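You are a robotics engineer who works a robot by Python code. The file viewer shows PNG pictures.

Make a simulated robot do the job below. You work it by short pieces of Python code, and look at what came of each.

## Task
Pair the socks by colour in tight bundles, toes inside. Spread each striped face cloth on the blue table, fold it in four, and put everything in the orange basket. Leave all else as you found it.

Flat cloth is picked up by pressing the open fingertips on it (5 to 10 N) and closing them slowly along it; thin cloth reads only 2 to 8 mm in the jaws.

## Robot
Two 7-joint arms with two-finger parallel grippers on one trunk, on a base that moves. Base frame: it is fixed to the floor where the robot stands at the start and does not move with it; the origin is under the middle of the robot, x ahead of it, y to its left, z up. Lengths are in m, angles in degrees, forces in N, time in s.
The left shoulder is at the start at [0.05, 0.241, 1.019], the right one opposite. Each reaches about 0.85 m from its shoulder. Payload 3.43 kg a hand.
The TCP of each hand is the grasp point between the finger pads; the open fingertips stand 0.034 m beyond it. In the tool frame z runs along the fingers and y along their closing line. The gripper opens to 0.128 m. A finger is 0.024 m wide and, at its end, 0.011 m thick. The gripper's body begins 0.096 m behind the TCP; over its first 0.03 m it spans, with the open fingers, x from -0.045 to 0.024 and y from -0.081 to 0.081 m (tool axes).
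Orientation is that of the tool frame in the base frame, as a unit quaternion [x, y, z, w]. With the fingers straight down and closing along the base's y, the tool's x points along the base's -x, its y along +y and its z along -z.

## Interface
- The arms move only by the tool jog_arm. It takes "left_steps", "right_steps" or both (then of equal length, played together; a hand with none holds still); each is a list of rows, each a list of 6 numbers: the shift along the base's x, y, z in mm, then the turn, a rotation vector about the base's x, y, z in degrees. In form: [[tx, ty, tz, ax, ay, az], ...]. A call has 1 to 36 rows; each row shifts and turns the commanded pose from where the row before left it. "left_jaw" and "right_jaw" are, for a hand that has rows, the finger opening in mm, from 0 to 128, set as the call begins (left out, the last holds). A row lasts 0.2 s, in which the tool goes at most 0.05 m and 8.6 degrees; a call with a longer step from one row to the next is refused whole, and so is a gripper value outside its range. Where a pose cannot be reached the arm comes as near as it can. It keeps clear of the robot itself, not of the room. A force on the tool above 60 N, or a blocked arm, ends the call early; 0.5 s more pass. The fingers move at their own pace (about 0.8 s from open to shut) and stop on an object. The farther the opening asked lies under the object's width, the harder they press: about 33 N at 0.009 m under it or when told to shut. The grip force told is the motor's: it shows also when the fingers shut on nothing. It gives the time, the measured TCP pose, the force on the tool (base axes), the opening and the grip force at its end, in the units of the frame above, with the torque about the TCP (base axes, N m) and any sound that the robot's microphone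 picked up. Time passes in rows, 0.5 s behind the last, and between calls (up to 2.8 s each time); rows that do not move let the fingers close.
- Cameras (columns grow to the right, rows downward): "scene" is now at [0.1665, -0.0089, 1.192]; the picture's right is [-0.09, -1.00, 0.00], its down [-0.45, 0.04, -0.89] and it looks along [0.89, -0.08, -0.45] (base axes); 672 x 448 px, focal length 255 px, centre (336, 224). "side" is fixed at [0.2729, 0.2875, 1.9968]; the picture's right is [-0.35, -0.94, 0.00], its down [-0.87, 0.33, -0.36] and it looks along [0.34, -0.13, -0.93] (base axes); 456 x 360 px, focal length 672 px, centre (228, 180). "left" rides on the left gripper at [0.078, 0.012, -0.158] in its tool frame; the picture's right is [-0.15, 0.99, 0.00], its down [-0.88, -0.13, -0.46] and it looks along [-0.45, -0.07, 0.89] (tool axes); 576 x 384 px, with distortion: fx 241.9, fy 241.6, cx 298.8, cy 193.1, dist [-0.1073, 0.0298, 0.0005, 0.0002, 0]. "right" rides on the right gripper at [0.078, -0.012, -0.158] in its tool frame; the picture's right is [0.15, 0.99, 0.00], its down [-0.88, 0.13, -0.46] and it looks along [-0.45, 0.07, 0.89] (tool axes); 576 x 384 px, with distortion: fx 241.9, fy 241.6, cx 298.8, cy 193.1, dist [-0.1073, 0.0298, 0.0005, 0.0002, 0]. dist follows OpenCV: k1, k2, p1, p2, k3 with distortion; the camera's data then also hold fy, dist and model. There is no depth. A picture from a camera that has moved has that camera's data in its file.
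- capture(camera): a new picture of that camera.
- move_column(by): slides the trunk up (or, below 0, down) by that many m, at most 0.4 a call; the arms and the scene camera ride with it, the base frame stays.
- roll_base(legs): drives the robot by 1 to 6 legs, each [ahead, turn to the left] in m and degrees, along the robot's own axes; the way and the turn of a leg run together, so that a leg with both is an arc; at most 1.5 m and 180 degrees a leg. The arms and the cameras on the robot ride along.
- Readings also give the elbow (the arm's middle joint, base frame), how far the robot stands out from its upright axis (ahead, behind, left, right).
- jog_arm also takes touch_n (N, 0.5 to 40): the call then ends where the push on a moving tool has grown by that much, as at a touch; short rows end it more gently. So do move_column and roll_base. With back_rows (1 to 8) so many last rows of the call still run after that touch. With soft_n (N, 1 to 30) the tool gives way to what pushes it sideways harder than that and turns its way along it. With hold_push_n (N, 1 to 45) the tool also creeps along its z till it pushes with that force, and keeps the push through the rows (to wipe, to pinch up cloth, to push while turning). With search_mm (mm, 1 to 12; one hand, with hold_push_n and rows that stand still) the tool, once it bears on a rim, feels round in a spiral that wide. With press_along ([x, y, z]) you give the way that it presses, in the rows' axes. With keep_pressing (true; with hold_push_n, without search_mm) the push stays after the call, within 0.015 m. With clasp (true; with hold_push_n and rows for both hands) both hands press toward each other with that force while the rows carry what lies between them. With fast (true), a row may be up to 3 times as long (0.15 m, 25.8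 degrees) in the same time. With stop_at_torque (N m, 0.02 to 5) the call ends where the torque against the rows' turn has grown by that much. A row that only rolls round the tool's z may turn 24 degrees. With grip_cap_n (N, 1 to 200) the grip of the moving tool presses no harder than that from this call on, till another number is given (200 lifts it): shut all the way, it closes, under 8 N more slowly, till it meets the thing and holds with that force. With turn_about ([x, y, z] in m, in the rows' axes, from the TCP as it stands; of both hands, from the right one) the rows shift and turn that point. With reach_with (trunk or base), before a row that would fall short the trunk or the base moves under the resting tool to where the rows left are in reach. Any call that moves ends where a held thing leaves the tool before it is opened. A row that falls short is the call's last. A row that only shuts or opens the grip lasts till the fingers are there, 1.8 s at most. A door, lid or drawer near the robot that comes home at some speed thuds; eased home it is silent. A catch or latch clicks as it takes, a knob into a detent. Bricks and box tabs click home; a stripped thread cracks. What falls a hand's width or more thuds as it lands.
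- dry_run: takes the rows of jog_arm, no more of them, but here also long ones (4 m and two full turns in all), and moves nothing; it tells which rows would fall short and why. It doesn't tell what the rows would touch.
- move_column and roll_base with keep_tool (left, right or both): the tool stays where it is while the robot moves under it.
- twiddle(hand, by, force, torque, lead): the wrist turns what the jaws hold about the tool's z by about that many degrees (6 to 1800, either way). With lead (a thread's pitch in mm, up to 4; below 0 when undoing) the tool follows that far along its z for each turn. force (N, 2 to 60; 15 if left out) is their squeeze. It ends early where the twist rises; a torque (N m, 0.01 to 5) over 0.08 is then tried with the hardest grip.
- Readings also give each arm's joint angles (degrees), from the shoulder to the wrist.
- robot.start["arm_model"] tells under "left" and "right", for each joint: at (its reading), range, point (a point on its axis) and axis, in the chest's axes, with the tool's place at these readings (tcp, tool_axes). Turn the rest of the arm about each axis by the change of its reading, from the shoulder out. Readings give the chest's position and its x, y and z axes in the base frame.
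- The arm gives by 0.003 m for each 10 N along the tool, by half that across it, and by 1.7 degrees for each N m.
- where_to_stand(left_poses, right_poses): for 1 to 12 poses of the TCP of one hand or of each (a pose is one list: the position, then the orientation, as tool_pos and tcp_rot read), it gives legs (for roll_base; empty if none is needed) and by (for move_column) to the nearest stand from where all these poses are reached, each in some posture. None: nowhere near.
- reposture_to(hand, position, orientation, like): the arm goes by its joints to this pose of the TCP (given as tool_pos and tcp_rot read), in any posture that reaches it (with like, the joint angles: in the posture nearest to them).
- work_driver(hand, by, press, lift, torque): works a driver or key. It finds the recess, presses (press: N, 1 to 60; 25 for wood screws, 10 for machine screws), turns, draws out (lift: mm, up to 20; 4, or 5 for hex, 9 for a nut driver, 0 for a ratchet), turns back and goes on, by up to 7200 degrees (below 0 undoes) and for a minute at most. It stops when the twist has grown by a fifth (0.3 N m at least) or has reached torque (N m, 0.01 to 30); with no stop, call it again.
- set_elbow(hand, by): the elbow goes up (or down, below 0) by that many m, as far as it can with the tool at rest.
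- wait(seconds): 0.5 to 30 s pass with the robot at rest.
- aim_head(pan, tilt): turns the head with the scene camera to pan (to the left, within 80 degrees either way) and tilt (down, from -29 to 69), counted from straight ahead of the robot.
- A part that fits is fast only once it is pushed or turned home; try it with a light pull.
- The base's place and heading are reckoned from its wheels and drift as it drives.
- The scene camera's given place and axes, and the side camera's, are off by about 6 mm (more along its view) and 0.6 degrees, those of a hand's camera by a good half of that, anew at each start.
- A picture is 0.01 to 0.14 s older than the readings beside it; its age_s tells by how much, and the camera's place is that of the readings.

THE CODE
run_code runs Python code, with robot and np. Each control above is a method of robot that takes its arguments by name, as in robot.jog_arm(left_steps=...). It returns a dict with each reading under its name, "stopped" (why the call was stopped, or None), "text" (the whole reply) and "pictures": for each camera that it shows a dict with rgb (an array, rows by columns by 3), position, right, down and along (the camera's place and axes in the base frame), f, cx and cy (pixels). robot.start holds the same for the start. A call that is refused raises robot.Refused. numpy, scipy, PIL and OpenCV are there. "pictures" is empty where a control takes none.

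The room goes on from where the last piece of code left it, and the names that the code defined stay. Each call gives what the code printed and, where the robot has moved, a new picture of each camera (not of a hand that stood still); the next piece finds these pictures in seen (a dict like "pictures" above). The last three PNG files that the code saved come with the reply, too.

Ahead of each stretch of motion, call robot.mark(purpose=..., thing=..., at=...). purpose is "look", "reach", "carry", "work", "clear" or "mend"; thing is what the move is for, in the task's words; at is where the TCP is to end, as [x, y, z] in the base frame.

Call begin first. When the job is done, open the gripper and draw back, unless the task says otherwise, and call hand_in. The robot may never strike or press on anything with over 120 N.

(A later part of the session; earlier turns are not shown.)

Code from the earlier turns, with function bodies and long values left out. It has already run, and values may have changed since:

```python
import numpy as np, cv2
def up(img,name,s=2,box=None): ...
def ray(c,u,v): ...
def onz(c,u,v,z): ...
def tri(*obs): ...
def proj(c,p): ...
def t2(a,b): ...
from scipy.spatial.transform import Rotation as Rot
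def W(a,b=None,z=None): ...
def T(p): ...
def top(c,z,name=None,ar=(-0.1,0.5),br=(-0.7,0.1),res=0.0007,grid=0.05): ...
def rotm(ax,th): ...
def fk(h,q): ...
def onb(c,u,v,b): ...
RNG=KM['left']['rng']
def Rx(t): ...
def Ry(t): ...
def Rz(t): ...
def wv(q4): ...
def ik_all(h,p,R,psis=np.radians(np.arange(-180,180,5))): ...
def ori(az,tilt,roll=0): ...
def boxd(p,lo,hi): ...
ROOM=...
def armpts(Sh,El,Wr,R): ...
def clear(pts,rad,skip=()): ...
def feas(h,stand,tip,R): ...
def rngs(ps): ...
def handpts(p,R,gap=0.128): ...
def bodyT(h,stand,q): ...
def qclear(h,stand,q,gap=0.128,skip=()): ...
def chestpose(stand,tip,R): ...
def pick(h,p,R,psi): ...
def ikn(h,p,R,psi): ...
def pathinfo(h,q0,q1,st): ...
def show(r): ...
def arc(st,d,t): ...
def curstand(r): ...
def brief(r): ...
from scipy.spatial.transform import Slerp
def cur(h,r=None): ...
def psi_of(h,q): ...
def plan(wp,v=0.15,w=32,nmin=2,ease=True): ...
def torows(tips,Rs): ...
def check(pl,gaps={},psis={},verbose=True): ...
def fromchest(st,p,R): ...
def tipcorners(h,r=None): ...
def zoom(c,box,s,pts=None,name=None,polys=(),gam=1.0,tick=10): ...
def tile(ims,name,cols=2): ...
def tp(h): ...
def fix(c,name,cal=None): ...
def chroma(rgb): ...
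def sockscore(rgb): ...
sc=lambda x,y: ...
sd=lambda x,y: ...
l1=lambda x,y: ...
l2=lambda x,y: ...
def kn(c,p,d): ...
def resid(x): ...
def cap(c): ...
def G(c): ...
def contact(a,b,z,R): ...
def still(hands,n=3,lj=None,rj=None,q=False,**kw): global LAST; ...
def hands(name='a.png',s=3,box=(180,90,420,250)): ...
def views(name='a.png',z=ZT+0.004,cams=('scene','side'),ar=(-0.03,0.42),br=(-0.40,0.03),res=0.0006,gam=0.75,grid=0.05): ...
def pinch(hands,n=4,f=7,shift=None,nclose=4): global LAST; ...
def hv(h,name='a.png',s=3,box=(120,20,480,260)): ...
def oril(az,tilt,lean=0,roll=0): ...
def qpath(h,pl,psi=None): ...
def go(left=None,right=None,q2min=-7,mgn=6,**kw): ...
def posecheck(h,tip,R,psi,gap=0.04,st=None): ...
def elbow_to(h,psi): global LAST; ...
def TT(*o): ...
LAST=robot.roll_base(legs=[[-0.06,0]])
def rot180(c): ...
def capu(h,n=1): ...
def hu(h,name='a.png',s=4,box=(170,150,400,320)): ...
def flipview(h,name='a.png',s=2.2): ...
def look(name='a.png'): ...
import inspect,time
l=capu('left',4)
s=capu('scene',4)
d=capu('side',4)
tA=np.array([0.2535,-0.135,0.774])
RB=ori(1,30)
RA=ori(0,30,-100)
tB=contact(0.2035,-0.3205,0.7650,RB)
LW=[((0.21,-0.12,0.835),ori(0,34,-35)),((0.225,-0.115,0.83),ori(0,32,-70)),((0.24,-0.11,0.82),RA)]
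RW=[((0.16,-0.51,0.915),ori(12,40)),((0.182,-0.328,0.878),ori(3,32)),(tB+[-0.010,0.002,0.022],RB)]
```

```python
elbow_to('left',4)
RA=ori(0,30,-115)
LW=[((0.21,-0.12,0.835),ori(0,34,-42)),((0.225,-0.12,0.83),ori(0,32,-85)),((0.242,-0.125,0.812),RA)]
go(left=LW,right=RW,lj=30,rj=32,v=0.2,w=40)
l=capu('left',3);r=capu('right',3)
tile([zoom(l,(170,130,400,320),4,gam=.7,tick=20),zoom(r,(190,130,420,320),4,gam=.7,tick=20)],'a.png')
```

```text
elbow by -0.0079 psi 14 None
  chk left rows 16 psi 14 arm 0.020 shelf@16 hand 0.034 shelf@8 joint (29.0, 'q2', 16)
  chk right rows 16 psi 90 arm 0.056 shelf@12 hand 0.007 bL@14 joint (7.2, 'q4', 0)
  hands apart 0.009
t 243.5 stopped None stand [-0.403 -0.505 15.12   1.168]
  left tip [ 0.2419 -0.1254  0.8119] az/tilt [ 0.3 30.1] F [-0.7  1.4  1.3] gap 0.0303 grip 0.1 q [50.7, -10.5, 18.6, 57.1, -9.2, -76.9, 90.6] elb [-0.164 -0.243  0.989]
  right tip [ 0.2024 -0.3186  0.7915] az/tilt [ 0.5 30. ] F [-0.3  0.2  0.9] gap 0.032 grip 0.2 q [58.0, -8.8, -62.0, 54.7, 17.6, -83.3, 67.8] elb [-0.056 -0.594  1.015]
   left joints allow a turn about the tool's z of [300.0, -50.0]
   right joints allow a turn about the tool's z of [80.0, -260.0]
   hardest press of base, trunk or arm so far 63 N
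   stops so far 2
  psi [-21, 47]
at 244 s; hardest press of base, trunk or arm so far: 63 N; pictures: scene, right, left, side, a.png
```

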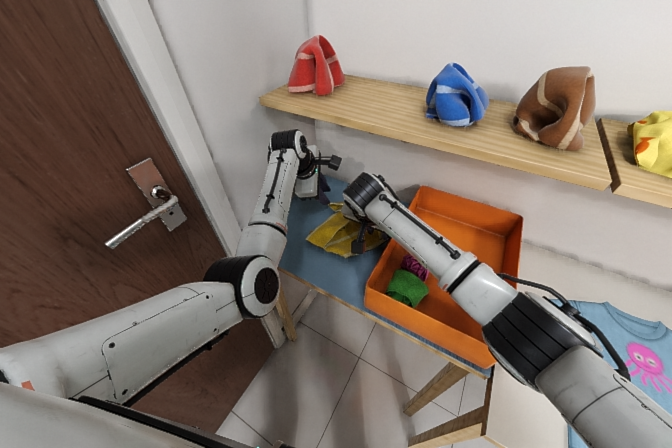

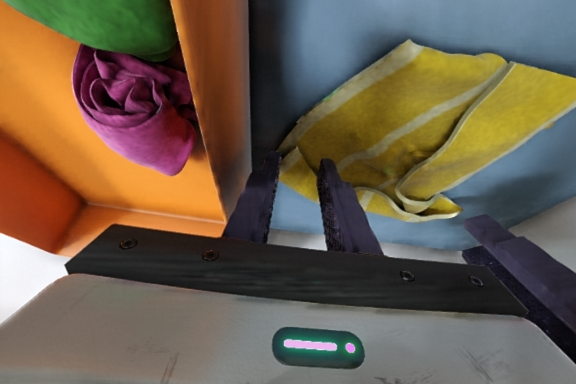

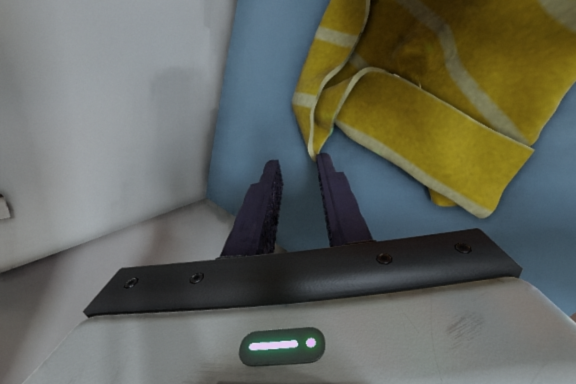

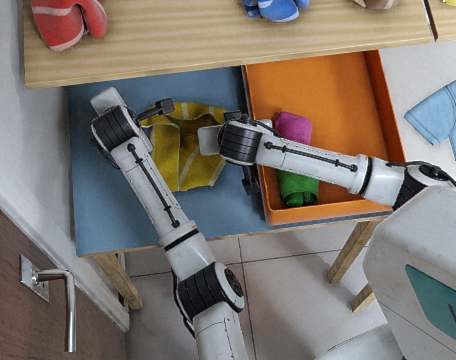

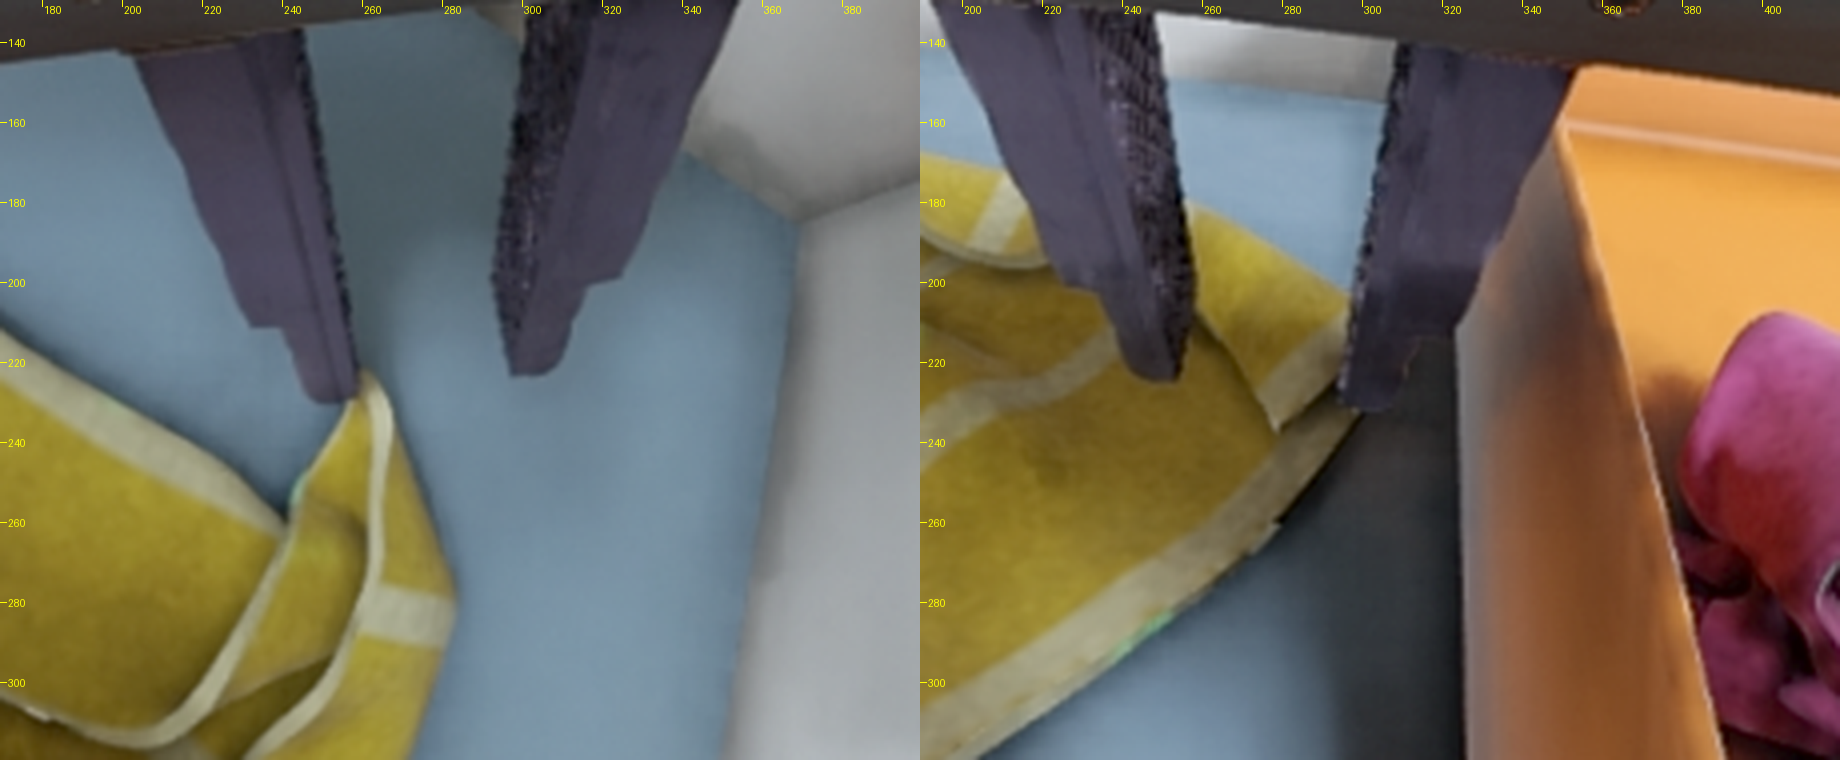

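```python
print('B',T(onz(r,279,237,0.7695)).round(4),'A',T(onz(l,261,221.5,0.7775)).round(4))
print('A both',TT((l,261,221.5),(r,116.5,171)))
zoom(r,(90,140,200,220),8,tick=10,name='a.png')
print(posecheck('left',tA,RA,-21,gap=0.03),posecheck('left',tA,RA,0,gap=0.03))
```

```text
B [ 0.199  -0.3218  0.7695] A [ 0.2441 -0.126   0.7775]
A both (array([ 0.2433, -0.1288,  0.7824]), [0.0015, 0.0015])
(array([ 51., -10.,  18.,  48.,  -9., -69.,  92.]), (0.034, 'shelf'), (0.073, 'shelf')) (array([ 50.,  -2.,  -1.,  48.,   7., -69., 101.]), (0.034, 'shelf'), (0.073, 'shelf'))
at 244 s; hardest press of base, trunk or arm so far: 63 N; pictures: a.png
```

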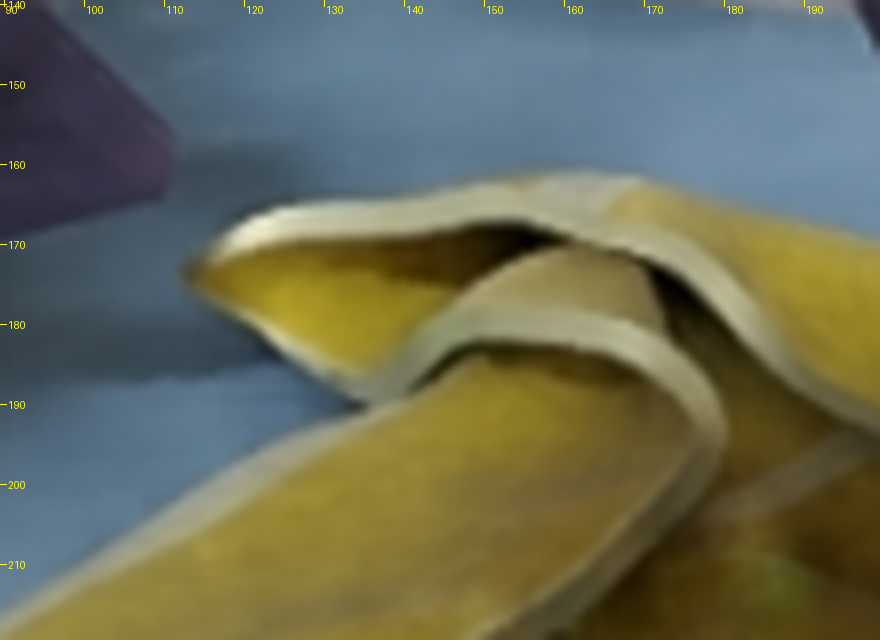

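```python
tB=contact(0.2035,-0.3215,0.7652,RB);tA=np.array([0.2505,-0.133,0.7745])
go(left=[(tA,RA)],right=[(tB,RB)],v=0.07,q2min=-12,force=True)
r=capu('right',2);l=capu('left',2)
tile([zoom(l,(190,160,370,300),4,gam=.7,tick=20),zoom(r,(190,160,370,300),4,gam=.7,tick=20)],'a.png')
```

```text
chk left rows 4 psi -21 arm 0.021 shelf@0 hand 0.036 shelf@0 joint (12.5, 'q2', 0)
  chk right rows 4 psi 47 arm 0.056 bL@4 hand 0.004 bL@4 joint (13.6, 'q2', 4)
  hands apart 0.018
t 244.8 stopped None stand [-0.403 -0.506 15.12   1.168]
  left tip [ 0.2502 -0.1328  0.7742] az/tilt [ 0.2 30.1] F [-1.   1.8  0.8] gap 0.0303 grip 0.1 q [50.6, -10.1, 18.7, 49.6, -9.2, -69.4, 91.3] elb [-0.165 -0.241  0.989]
  right tip [ 0.2124 -0.3216  0.7709] az/tilt [ 1.2 30.1] F [-1.   0.4 -0.5] gap 0.032 grip 0.2 q [57.2, -9.3, -61.9, 50.3, 17.1, -78.7, 67.4] elb [-0.058 -0.592  1.012]
   left joints allow a turn about the tool's z of [290.0, -80.0]
   right joints allow a turn about the tool's z of [80.0, -260.0]
   hardest press of base, trunk or arm so far 63 N
   stops so far 2
  psi [-22, 47]
at 245 s; hardest press of base, trunk or arm so far: 63 N; pictures: scene, right, left, side, a.png
```

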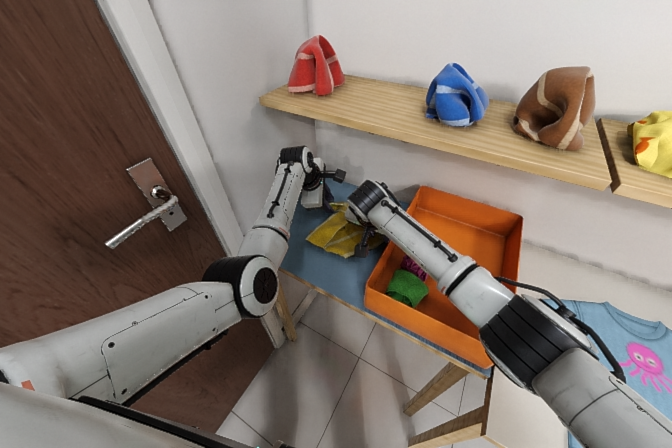

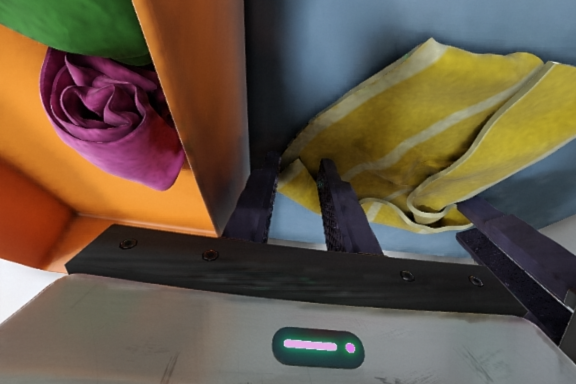

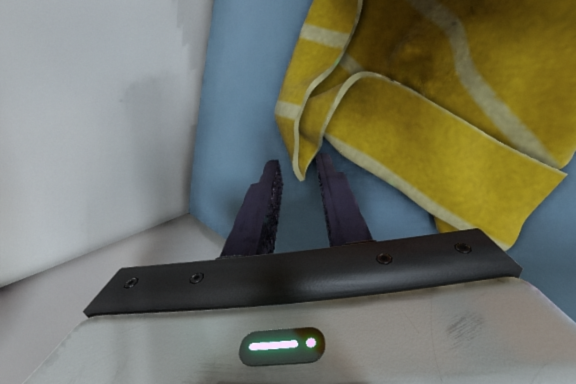

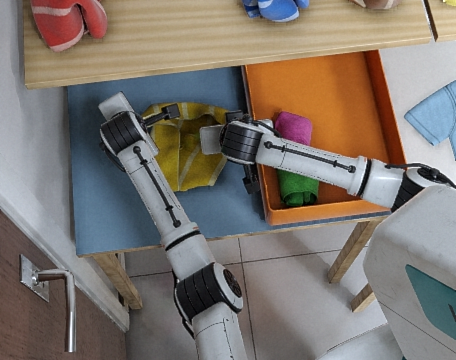

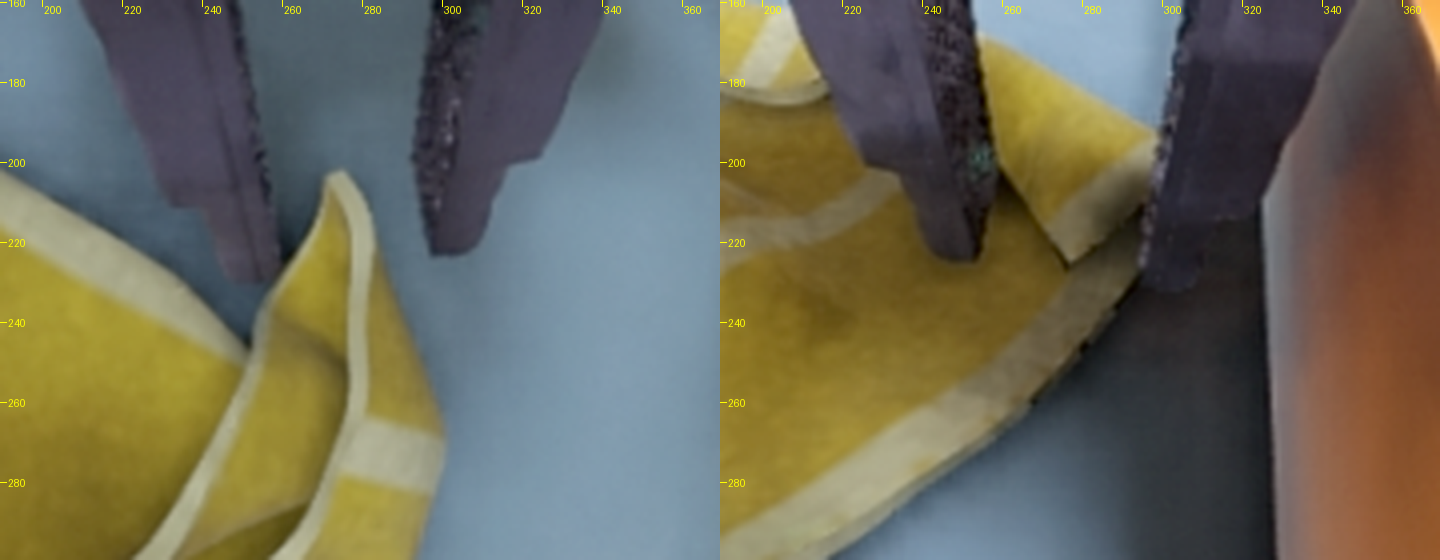

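```python
go(left=[(tA+[0,-0.003,-0.004],RA)],right=[(tB+[0,0,-0.0012],RB)],lj=0,rj=0,nmin=4,ease=False,hold=3,q2min=-12,force=True)
r=capu('right',2);l=capu('left',2)
tile([zoom(l,(190,160,370,300),4,gam=.7,tick=20),zoom(r,(190,160,370,300),4,gam=.7,tick=20)],'a.png')
```

```text
chk left rows 4 psi -22 arm 0.036 shelf@0 hand 0.073 shelf@0 joint (12.8, 'q2', 4)
  chk right rows 4 psi 47 arm 0.054 bL@4 hand 0.020 bL@0 joint (13.5, 'q2', 4)
  hands apart 0.015
t 246.3 stopped None stand [-0.403 -0.505 15.12   1.168]
  left tip [ 0.2506 -0.136   0.7708] az/tilt [-0.5 29.8] F [-0.9  3.5  2. ] gap 0.0027 grip 32.9 q [50.9, -10.1, 18.7, 48.5, -9.1, -69.0, 91.2] elb [-0.164 -0.241  0.99 ]
  right tip [ 0.2124 -0.3213  0.7702] az/tilt [ 1.4 30.1] F [-0.2  0.4  1.3] gap 0.0041 grip 26.7 q [57.1, -9.3, -61.9, 50.3, 16.9, -78.6, 67.5] elb [-0.059 -0.593  1.012]
   left joints allow a turn about the tool's z of [290.0, -80.0]
   right joints allow a turn about the tool's z of [80.0, -260.0]
   hardest press of base, trunk or arm so far 63 N
   stops so far 2
  psi [-22, 47]
at 246 s; hardest press of base, trunk or arm so far: 63 N; pictures: scene, right, left, side, a.png
```

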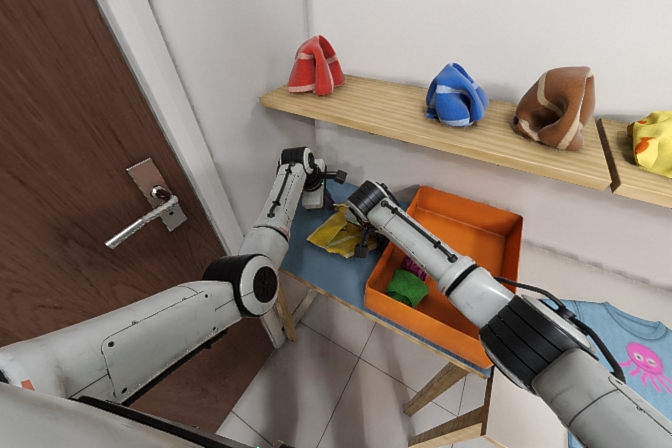

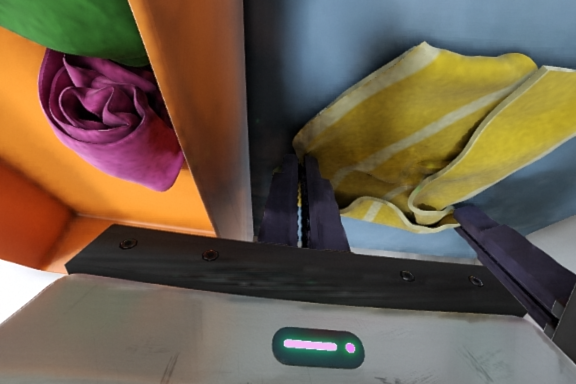

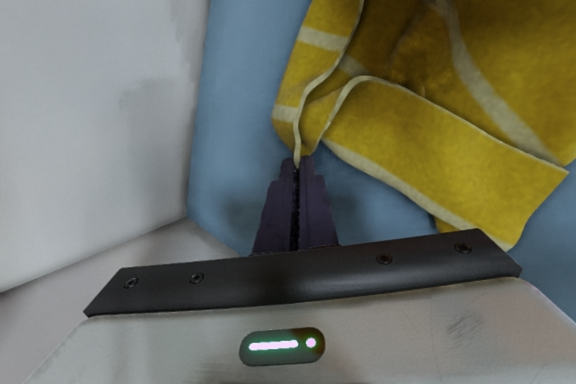

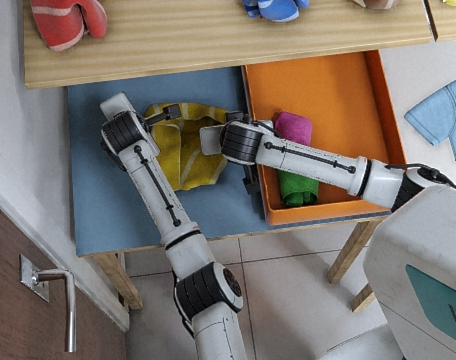

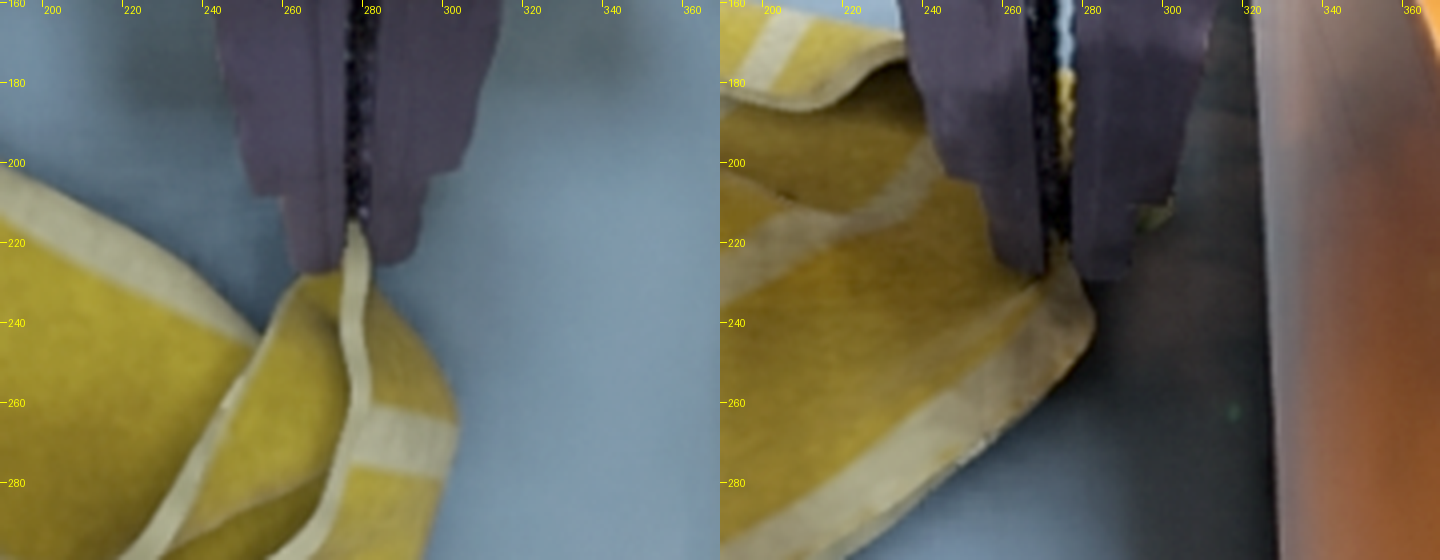

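```python
robot.mark(purpose='work',thing='yellow face cloth',at=list(W(np.array([0.08,-0.21,1.03]))))
go(left=[((0.232,-0.125,0.815),ori(1,33,-112))],right=[((0.20,-0.321,0.815),ori(3,32))],v=0.09,q2min=-12,force=True)
r=capu('right',2);l=capu('left',2)
tile([zoom(l,(150,160,410,384),3,gam=.7,tick=20),zoom(r,(100,140,370,364),3,gam=.7,tick=20)],'a.png')
```

```text
chk left rows 4 psi -22 arm 0.036 shelf@1 hand 0.042 shelf@4 joint (11.4, 'q2', 4)
  chk right rows 4 psi 47 arm 0.055 bL@0 hand 0.018 bL@0 joint (13.8, 'q2', 0)
  hands apart 0.016
t 248.3 stopped None stand [-0.403 -0.505 15.12   1.168]
  left tip [ 0.232  -0.1253  0.8149] az/tilt [ 0.6 32.8] F [1.5 1.6 2.1] gap 0.0027 grip 33.5 q [46.2, -11.4, 18.2, 65.0, -7.7, -77.6, 86.6] elb [-0.178 -0.252  0.971]
  right tip [ 0.2002 -0.3199  0.8143] az/tilt [ 3.3 32. ] F [ 0.9  0.2 -1.7] gap 0.0041 grip 27.1 q [58.4, -5.9, -63.1, 62.0, 18.3, -85.9, 68.1] elb [-0.048 -0.608  1.015]
   left joints allow a turn about the tool's z of [300.0, -30.0]
   right joints allow a turn about the tool's z of [90.0, -260.0]
   hardest press of base, trunk or arm so far 63 N
   stops so far 2
  psi [-21, 49]
at 248 s; hardest press of base, trunk or arm so far: 63 N; pictures: scene, right, left, side, a.png
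```

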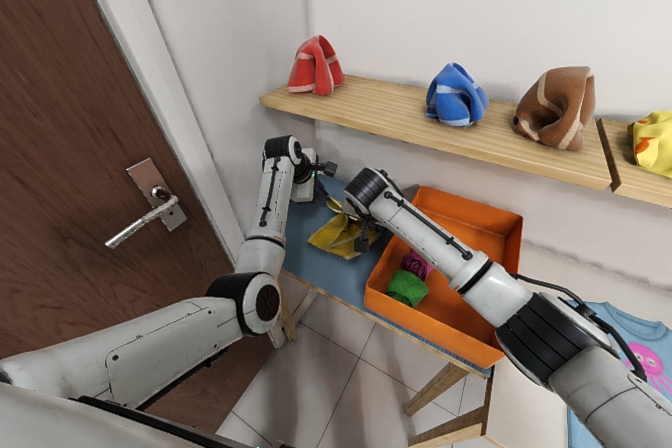

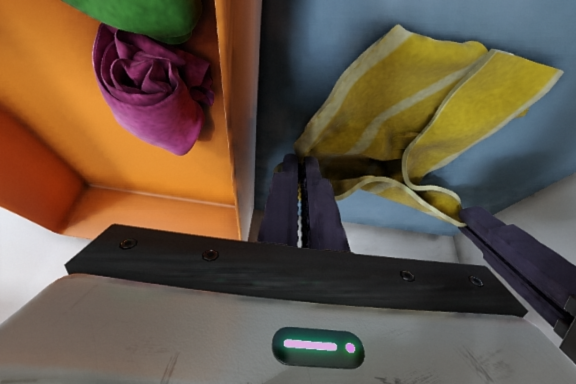

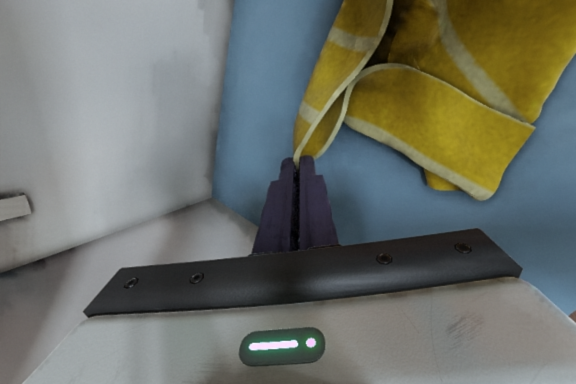

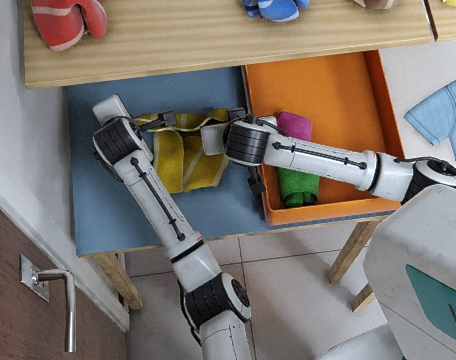

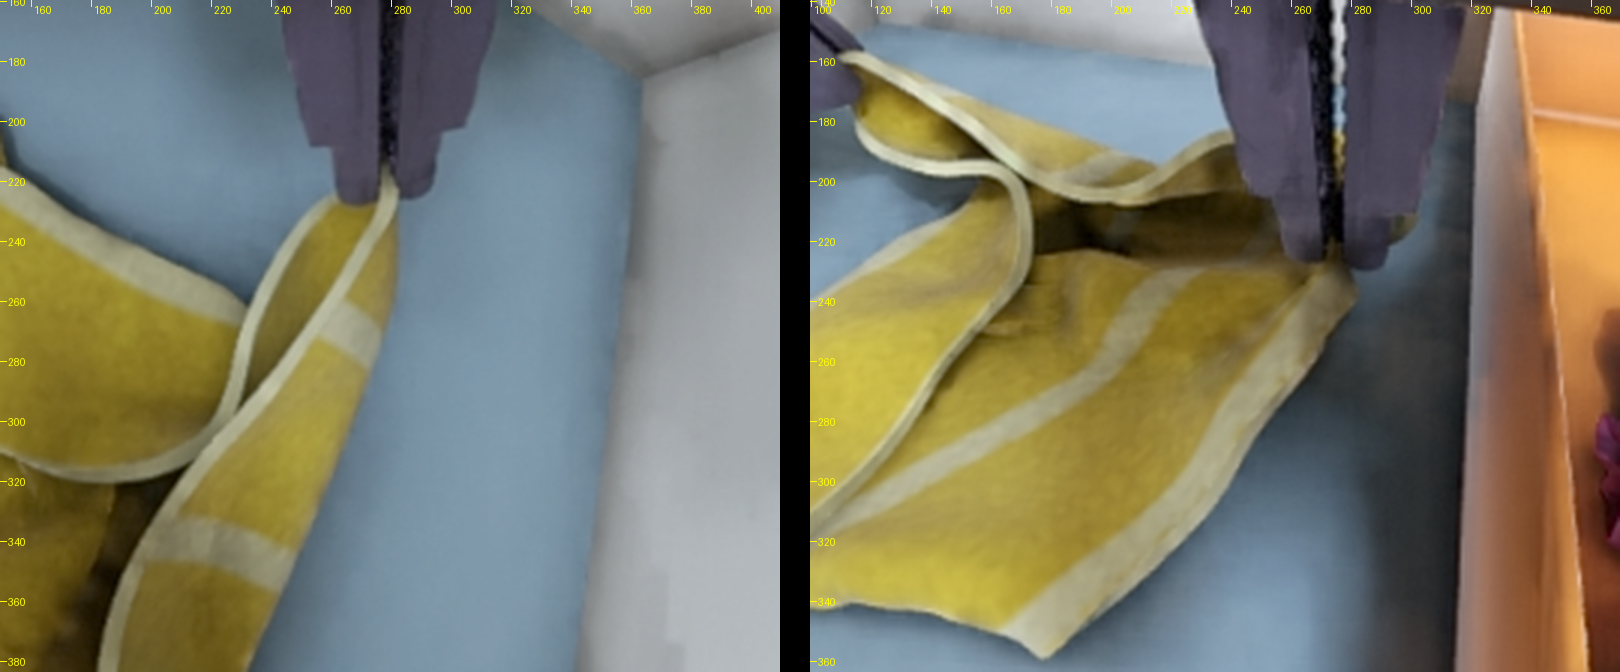

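```python
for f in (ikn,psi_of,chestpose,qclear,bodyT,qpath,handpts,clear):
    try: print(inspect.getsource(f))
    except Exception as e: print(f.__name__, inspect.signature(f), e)
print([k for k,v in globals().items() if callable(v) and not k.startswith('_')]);print(np.degrees(RNG).round(0));print(ROOM)
```

```text
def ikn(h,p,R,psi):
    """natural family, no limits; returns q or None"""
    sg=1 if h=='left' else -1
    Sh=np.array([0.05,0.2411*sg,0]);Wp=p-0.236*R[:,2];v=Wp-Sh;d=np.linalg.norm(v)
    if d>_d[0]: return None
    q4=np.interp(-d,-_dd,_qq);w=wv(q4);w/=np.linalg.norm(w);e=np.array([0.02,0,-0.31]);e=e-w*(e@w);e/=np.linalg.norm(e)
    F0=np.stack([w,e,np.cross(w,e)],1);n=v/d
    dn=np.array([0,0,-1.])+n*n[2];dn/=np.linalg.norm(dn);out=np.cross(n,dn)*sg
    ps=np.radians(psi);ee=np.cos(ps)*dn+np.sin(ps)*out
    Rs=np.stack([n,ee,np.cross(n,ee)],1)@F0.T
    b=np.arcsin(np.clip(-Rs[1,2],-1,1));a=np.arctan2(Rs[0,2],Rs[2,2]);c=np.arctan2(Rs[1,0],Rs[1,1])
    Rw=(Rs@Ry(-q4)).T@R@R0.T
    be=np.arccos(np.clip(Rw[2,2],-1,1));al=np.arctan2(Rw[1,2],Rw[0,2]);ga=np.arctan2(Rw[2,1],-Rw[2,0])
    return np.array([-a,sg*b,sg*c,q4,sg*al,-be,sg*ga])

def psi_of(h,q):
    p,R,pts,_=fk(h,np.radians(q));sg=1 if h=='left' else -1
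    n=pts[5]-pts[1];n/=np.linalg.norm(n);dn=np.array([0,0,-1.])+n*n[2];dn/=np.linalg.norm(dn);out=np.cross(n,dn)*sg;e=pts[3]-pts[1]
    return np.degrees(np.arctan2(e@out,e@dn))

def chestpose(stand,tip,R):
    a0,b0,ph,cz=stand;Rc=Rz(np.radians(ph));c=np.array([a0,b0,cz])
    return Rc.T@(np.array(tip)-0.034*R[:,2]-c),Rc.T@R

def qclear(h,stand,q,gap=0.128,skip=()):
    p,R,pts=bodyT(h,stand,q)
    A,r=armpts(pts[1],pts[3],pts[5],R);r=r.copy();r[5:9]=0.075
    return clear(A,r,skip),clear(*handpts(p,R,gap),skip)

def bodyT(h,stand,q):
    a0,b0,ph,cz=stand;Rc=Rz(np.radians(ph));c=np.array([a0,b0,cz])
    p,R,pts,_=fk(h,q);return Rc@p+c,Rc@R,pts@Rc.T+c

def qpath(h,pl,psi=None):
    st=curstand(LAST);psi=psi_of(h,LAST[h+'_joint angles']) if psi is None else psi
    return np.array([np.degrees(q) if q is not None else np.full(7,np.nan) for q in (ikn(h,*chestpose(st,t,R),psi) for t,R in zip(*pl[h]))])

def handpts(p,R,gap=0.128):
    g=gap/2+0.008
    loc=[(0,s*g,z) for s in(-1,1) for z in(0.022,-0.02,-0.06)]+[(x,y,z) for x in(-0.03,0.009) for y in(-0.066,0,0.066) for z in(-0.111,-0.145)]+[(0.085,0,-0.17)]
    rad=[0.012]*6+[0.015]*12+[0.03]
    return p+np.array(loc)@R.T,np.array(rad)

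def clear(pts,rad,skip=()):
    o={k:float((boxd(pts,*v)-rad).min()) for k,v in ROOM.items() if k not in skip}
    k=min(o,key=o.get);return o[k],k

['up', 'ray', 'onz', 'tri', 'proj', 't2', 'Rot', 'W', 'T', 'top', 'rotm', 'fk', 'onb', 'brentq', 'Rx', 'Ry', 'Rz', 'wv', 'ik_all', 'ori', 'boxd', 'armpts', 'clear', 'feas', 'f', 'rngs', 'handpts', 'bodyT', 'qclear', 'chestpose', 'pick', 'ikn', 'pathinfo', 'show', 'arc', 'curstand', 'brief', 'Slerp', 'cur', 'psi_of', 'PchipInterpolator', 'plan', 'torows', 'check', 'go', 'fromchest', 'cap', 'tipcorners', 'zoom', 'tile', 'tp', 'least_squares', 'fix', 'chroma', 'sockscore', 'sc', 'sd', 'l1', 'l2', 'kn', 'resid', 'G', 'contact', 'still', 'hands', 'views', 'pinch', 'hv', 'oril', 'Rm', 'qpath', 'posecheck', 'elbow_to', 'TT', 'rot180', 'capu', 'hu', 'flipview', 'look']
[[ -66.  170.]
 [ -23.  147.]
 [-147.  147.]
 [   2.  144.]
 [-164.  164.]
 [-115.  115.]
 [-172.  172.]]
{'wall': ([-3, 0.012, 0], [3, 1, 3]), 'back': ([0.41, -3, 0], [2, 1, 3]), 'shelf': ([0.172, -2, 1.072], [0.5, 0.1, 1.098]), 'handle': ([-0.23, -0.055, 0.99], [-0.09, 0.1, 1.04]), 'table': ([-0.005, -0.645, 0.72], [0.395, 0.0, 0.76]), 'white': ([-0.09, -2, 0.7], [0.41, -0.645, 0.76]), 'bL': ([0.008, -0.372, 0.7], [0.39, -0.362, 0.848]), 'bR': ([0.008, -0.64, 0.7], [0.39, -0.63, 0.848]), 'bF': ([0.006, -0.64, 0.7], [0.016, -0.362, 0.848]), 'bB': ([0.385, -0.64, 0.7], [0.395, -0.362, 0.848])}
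at 248 s; hardest press of base, trunk or arm so far: 63 N; pictures: none, as the robot has not moved
```

```python
def jac(h,q):
    p,R,_,_=fk(h,q);J=np.zeros((6,7))
    for i in range(7):
        dq=q.copy();dq[i]+=1e-5;p2,R2,_,_=fk(h,dq)
        J[:3,i]=(p2-p)/1e-5;J[3:,i]=Rot.from_matrix(R2@R.T).as_rotvec()/1e-5
    return p,R,J
def drift(h,q0,tips,Rs,st=None,wt=np.ones(7)):
    st=st or curstand(LAST);q=np.radians(q0).astype(float);out=[]
    for t,R in zip(tips,Rs):
        pt,Rt=chestpose(st,t,R)
        for k in range(3):
            p,Rc,J=jac(h,q);e=np.r_[pt-p,Rot.from_matrix(Rt@Rc.T).as_rotvec()]
            Wi=np.diag(1/wt);q=q+Wi@J.T@np.linalg.solve(J@Wi@J.T+1e-6*np.eye(6),e*(0.5 if k==0 else 1))
        out.append(np.degrees(q))
    return np.array(out)
def lin(K,n=6):
    tips=[];Rs=[]
    for (t0,R0_),(t1,R1) in zip(K[:-1],K[1:]):
        for s_ in np.linspace(0,1,n,endpoint=False):
            tips.append(np.array(t0)*(1-s_)+np.array(t1)*s_);Rs.append(Slerp([0,1],Rot.from_matrix([R0_,R1]))(s_).as_matrix())
    return tips+[np.array(K[-1][0])],Rs+[K[-1][1]]
st=curstand(LAST)
q0=np.degrees(ikn('left',*chestpose(st,(0.2,-0.125,0.8356),ori(0,35)),14))
Q=drift('left',q0,*lin([((0.2,-0.125,0.8356),ori(0,35))]+LW));print(Q[-1].round(0),psi_of('left',Q[-1]),'actual [50.7,-10.5,18.6,57.1,-9.2,-76.9,90.6] -21')
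Q=drift('right',np.array([25.2,81.4,-42.5,136.8,34.5,-57.3,61.1]),*lin([((0.132,-0.6756,0.89),ori(20,44))]+RW));print(Q[-1].round(0),psi_of('right',Q[-1]),'actual [58,-8.8,-62,54.7,17.6,-83.3,67.8] 47')
Q=drift('left',np.array([44.2,-7.4,-26.8,59.6,10.0,-73.0,7.4]),*lin([((0.237,-0.319,0.771),ori(-5,30)),((0.205,-0.24,0.845),ori(-3,33)),((0.2,-0.125,0.835),ori(0,35))]));print(Q[-1].round(0),psi_of('left',Q[-1]),'actual [39.2,11.8,-13.1,79.4,21.6,-80.3,-3.6] 18')
```

```text
[ 51. -10.  18.  57.  -9. -77.  90.] -21.22263111841584 actual [50.7,-10.5,18.6,57.1,-9.2,-76.9,90.6] -21
[ 58.  -8. -62.  55.  18. -83.  68.] 47.845108166198365 actual [58,-8.8,-62,54.7,17.6,-83.3,67.8] 47
[ 39.  12. -13.  79.  21. -80.  -3.] 18.09907179921844 actual [39.2,11.8,-13.1,79.4,21.6,-80.3,-3.6] 18
at 248 s; hardest press of base, trunk or arm so far: 63 N; pictures: none, as the robot has not moved
```

```python
def qpath(h,pl,psi=None,q0=None):
    return drift(h,np.array(LAST[h+'_joint angles']) if q0 is None else q0,*pl[h])
def check(pl,gaps={},psis={},verbose=True,q0={}):
    st=curstand(LAST);worst={}
    for h,(tips,Rs) in pl.items():
        Q=qpath(h,pl,q0=q0.get(h));g=gaps.get(h);g=LAST[h+'_finger_gap'] if g is None else g/1000
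        am=(9,'',0);hm=(9,'',0);mg=(999,0,0)
        for i,(t,R) in enumerate(zip(tips,Rs)):
            q=np.radians(Q[i])
            if ikn(h,*chestpose(st,t,R),0) is None: mg=(-99,'reach',i);continue
            a,_=qclear(h,st,q);hp,hr=handpts(t-0.034*R[:,2],R,g)
            b=min(clear(hp,hr,('table',)),clear(hp[6:],hr[6:]))
            am=min(am,a+(i,));hm=min(hm,b+(i,));m=np.degrees(np.minimum(q-RNG[:,0],RNG[:,1]-q))
            if m.min()<mg[0]: mg=(round(float(m.min()),1),'q%d'%(m.argmin()+1),i)
        worst[h]=min(am[0],hm[0])
        if verbose:print('  chk',h,'rows',len(tips)-1,'psi %.0f>%.0f'%(psi_of(h,Q[0]),psi_of(h,Q[-1])),'arm %.3f %s@%d'%am,'hand %.3f %s@%d'%hm,'joint',mg,'q2min %.0f'%Q[:,1].min(),'qend',Q[-1].round(0))
    N=len(next(iter(pl.values()))[0]);dm=9
    for i in range(N):
        PP=[]
        for h in('left','right'):
            t,R=(pl[h][0][i],pl[h][1][i]) if h in pl else cur(h);g=gaps.get(h);g=LAST[h+'_finger_gap'] if g is None else g/1000
            hp,hr=handpts(t-0.034*R[:,2],R,g);PP.append((np.vstack([hp,t-0.27*R[:,2],t-0.21*R[:,2]]),np.r_[hr,0.055,0.045]))
        dm=min(dm,(np.linalg.norm(PP[0][0][:,None]-PP[1][0][None],axis=2)-PP[0][1][:,None]-PP[1][1][None]).min())
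    if verbose:print('  hands apart %.3f'%dm)
    return worst
def sim(left=None,right=None,gaps={},v=0.15,w=32):
    wp={h:x for h,x in(('left',left),('right',right)) if x is not None};pl=plan(wp,v,w);check(pl,gaps);return pl
LU=[((0.17,-0.108,0.905),ori(5,42,-105)),((0.10,-0.10,0.985),ori(8,52,-95)),((0.04,-0.098,1.02),ori(10,58,-90))]
RU=[((0.145,-0.322,0.872),ori(8,38)),((0.09,-0.322,0.925),ori(12,45)),((0.04,-0.322,0.955),ori(14,50))]
pl=go(left=LU,right=RU,dry=True,q2min=-12)
print(qpath('left',pl).round(0)[::2])
LD=[((0.06,-0.092,0.97),ori(10,56,-90)),((0.14,-0.082,0.885),ori(10,48,-90)),((0.22,-0.075,0.815),ori(10,40,-90)),((0.272,-0.072,0.775),ori(10,35,-90))]
RD=[((0.045,-0.316,0.905),ori(14,48)),((0.09,-0.304,0.83),ori(14,42)),((0.15,-0.297,0.785),ori(12,36)),((0.195,-0.294,0.772),ori(10,32))]
sim(LU+LD,RU+RD);
```

```text
left q2 min -13.1 margins [ 92.  10. 128.   7. 156.  10.  85.]
  chk left rows 11 psi -21>-17 arm 0.041 shelf@0 hand 0.026 handle@11 joint (7.3, 'q4', 11) q2min -13 qend [  26.  -11.   19.  137.    5. -105.   67.]
  chk right rows 11 psi 49>54 arm 0.068 shelf@0 hand 0.019 bL@2 joint (-1.5, 'q6', 11) q2min -6 qend [  57.   -3.  -74.  111.    7. -117.   78.]
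  hands apart 0.017
  dry: every row is in reach
[[  46.  -11.   18.   65.   -8.  -78.   87.]
 [  43.  -12.   18.   76.   -7.  -82.   84.]
 [  38.  -13.   17.   93.   -5.  -89.   80.]
 [  34.  -13.   16.  108.   -3.  -95.   75.]
 [  31.  -12.   17.  122.    1. -100.   71.]
 [  27.  -11.   18.  134.    4. -104.   68.]]
  chk left rows 23 psi -21>-16 arm 0.023 handle@15 hand 0.018 handle@13 joint (8.0, 'q4', 11) q2min -13 qend [ 54.  -4.  16.  40.  -7. -59.  76.]
  chk right rows 23 psi 49>52 arm 0.058 bL@21 hand 0.019 bL@2 joint (-0.9, 'q6', 10) q2min -8 qend [ 58.  -8. -68.  55.  20. -76.  65.]
  hands apart 0.017
at 248 s; hardest press of base, trunk or arm so far: 63 N; pictures: scene, side
```

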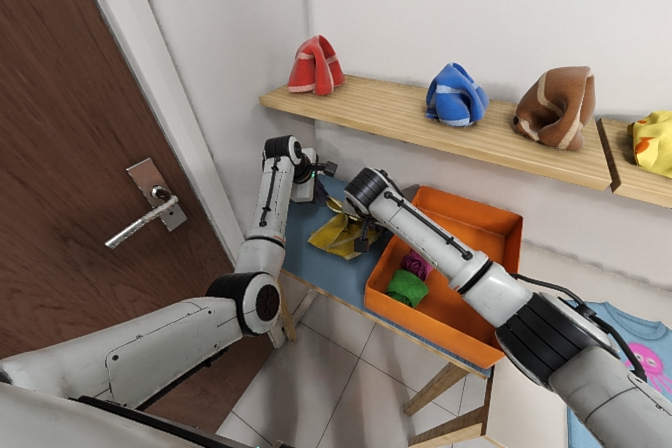

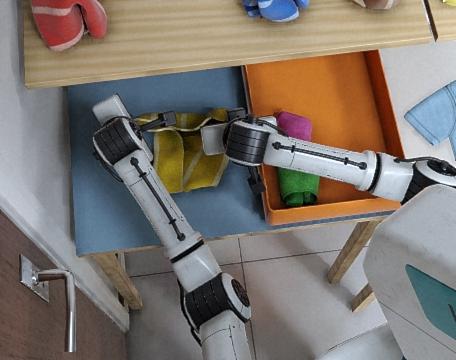

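```python
def sim(left=None,right=None,gaps={},v=0.15,w=32,psi={}):
    wp={h:x for h,x in(('left',left),('right',right)) if x is not None};pl=plan(wp,v,w);st=curstand(LAST)
    check(pl,gaps,q0={h:np.degrees(ikn(h,*chestpose(st,*cur(h)),p)) for h,p in psi.items()});return pl
LU=[((0.17,-0.11,0.905),ori(5,43,-105)),((0.10,-0.104,0.985),ori(8,54,-95)),((0.045,-0.102,1.02),ori(10,61,-90))]
RU=[((0.145,-0.323,0.875),ori(12,42)),((0.09,-0.325,0.925),ori(20,55)),((0.045,-0.326,0.955),ori(26,66))]
LD=[((0.065,-0.097,0.97),ori(10,58,-90)),((0.14,-0.088,0.885),ori(12,49,-90)),((0.22,-0.076,0.815),ori(12,41,-90)),((0.272,-0.072,0.775),ori(12,35,-90))]
RD=[((0.048,-0.318,0.905),ori(22,58)),((0.09,-0.306,0.835),ori(16,45)),((0.15,-0.297,0.785),ori(12,36)),((0.195,-0.294,0.772),ori(10,32))]
for p in(-21,-10,-3): print(p);sim(LU,RU,psi={'left':p});sim(LU+LD,RU+RD,psi={'left':p})
st=curstand(LAST);print([(p,round(bodyT('left',st,ikn('left',*chestpose(st,*cur('left')),p))[2][3][2],4)) for p in range(-25,20,5)])
```

```text
-21
  chk left rows 11 psi -21>-17 arm 0.041 shelf@0 hand 0.028 shelf@3 joint (6.5, 'q4', 11) q2min -13 qend [  23.  -11.   18.  137.    7. -100.   67.]
  chk right rows 11 psi 49>59 arm 0.068 shelf@0 hand 0.018 bL@2 joint (13.7, 'q6', 11) q2min -6 qend [  54.   10.  -85.  122.  -10. -101.   76.]
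  hands apart 0.017
  chk left rows 22 psi -21>-16 arm 0.031 handle@14 hand 0.025 handle@12 joint (6.6, 'q4', 10) q2min -13 qend [ 54.  -5.  16.  41.  -9. -58.  79.]
  chk right rows 22 psi 49>51 arm 0.058 bL@20 hand 0.018 bL@2 joint (12.9, 'q6', 11) q2min -8 qend [ 57.  -8. -67.  55.  19. -76.  64.]
  hands apart 0.017
-10
  chk left rows 11 psi -10>-5 arm 0.041 shelf@0 hand 0.028 shelf@3 joint (6.5, 'q4', 11) q2min -6 qend [ 20.  -0.  13. 137.  13. -98.  79.]
  chk right rows 11 psi 49>59 arm 0.068 shelf@0 hand 0.018 bL@2 joint (13.7, 'q6', 11) q2min -6 qend [  54.   10.  -85.  122.  -10. -101.   76.]
  hands apart 0.017
  chk left rows 22 psi -10>-6 arm 0.031 handle@14 hand 0.025 handle@12 joint (6.6, 'q4', 10) q2min -6 qend [ 53.  -1.   6.  41.  -1. -59.  83.]
  chk right rows 22 psi 49>51 arm 0.058 bL@20 hand 0.018 bL@2 joint (12.9, 'q6', 11) q2min -8 qend [ 57.  -8. -67.  55.  19. -76.  64.]
  hands apart 0.017
-3
  chk left rows 11 psi -3>3 arm 0.041 shelf@0 hand 0.028 shelf@3 joint (6.5, 'q4', 11) q2min -2 qend [ 19.   7.  10. 137.  16. -96.  86.]
  chk right rows 11 psi 49>59 arm 0.068 shelf@0 hand 0.018 bL@2 joint (13.7, 'q6', 11) q2min -6 qend [  54.   10.  -85.  122.  -10. -101.   76.]
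  hands apart 0.017
  chk left rows 22 psi -3>1 arm 0.031 handle@14 hand 0.025 handle@12 joint (6.6, 'q4', 10) q2min -2 qend [ 53.   1.  -1.  41.   4. -59.  86.]
  chk right rows 22 psi 49>51 arm 0.058 bL@20 hand 0.018 bL@2 joint (12.9, 'q6', 11) q2min -8 qend [ 57.  -8. -67.  55.  19. -76.  64.]
  hands apart 0.017
[(-25, np.float64(0.9742)), (-20, np.float64(0.9694)), (-15, np.float64(0.9657)), (-10, np.float64(0.963)), (-5, np.float64(0.9614)), (0, np.float64(0.9608)), (5, np.float64(0.9614)), (10, np.float64(0.963)), (15, np.float64(0.9657))]
at 248 s; hardest press of base, trunk or arm so far: 63 N; pictures: none, as the robot has not moved
```

```python
LAST=robot.set_elbow(hand='left',by=-0.012);print(psi_of('left',LAST['left_joint angles']))
LU[-1]=((0.055,-0.102,1.025),ori(10,61,-90));RU[-1]=((0.055,-0.326,0.96),ori(26,66))
go(left=LU,right=RU,q2min=-10,v=0.17)
s=capu('scene',2);d=capu('side',2)
tile([zoom(s,(220,110,440,300),4,tick=20),zoom(d,(60,90,290,280),4,tick=20)],'a.png')
```

```text
-11.403628178436762
  chk left rows 10 psi -11>-6 arm 0.041 shelf@0 hand 0.030 shelf@2 joint (8.3, 'q4', 10) q2min -6 qend [ 22.  -2.  13. 136.  11. -98.  78.]
  chk right rows 10 psi 49>59 arm 0.067 shelf@0 hand 0.018 bL@2 joint (15.0, 'q6', 8) q2min -6 qend [  54.   10.  -83.  122.   -9. -100.   76.]
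  hands apart 0.016
t 251.8 stopped None stand [-0.403 -0.505 15.12   1.168]
  left tip [ 0.0544 -0.1035  1.025 ] az/tilt [ 9.8 61. ] F [-0.3  0.   1.1] gap 0.0024 grip 33.3 q [22.1, -1.5, 12.4, 135.9, 11.3, -98.2, 78.0] elb [-0.287 -0.228  0.888]
  right tip [ 0.0539 -0.3258  0.9605] az/tilt [26.1 66.1] F [-0.1  5.8 -1.8] gap 0.0037 grip 25.3 q [53.9, 10.3, -82.8, 121.9, -9.2, -100.0, 74.9] elb [-0.041 -0.694  0.989]
   left joints allow a turn about the tool's z of [330.0, -40.0]
   right joints allow a turn about the tool's z of [120.0, -220.0]
   hardest press of base, trunk or arm so far 63 N
   stops so far 2
  psi [-6, 59]
at 255 s; hardest press of base, trunk or arm so far: 63 N; pictures: scene, right, left, side, a.png
```

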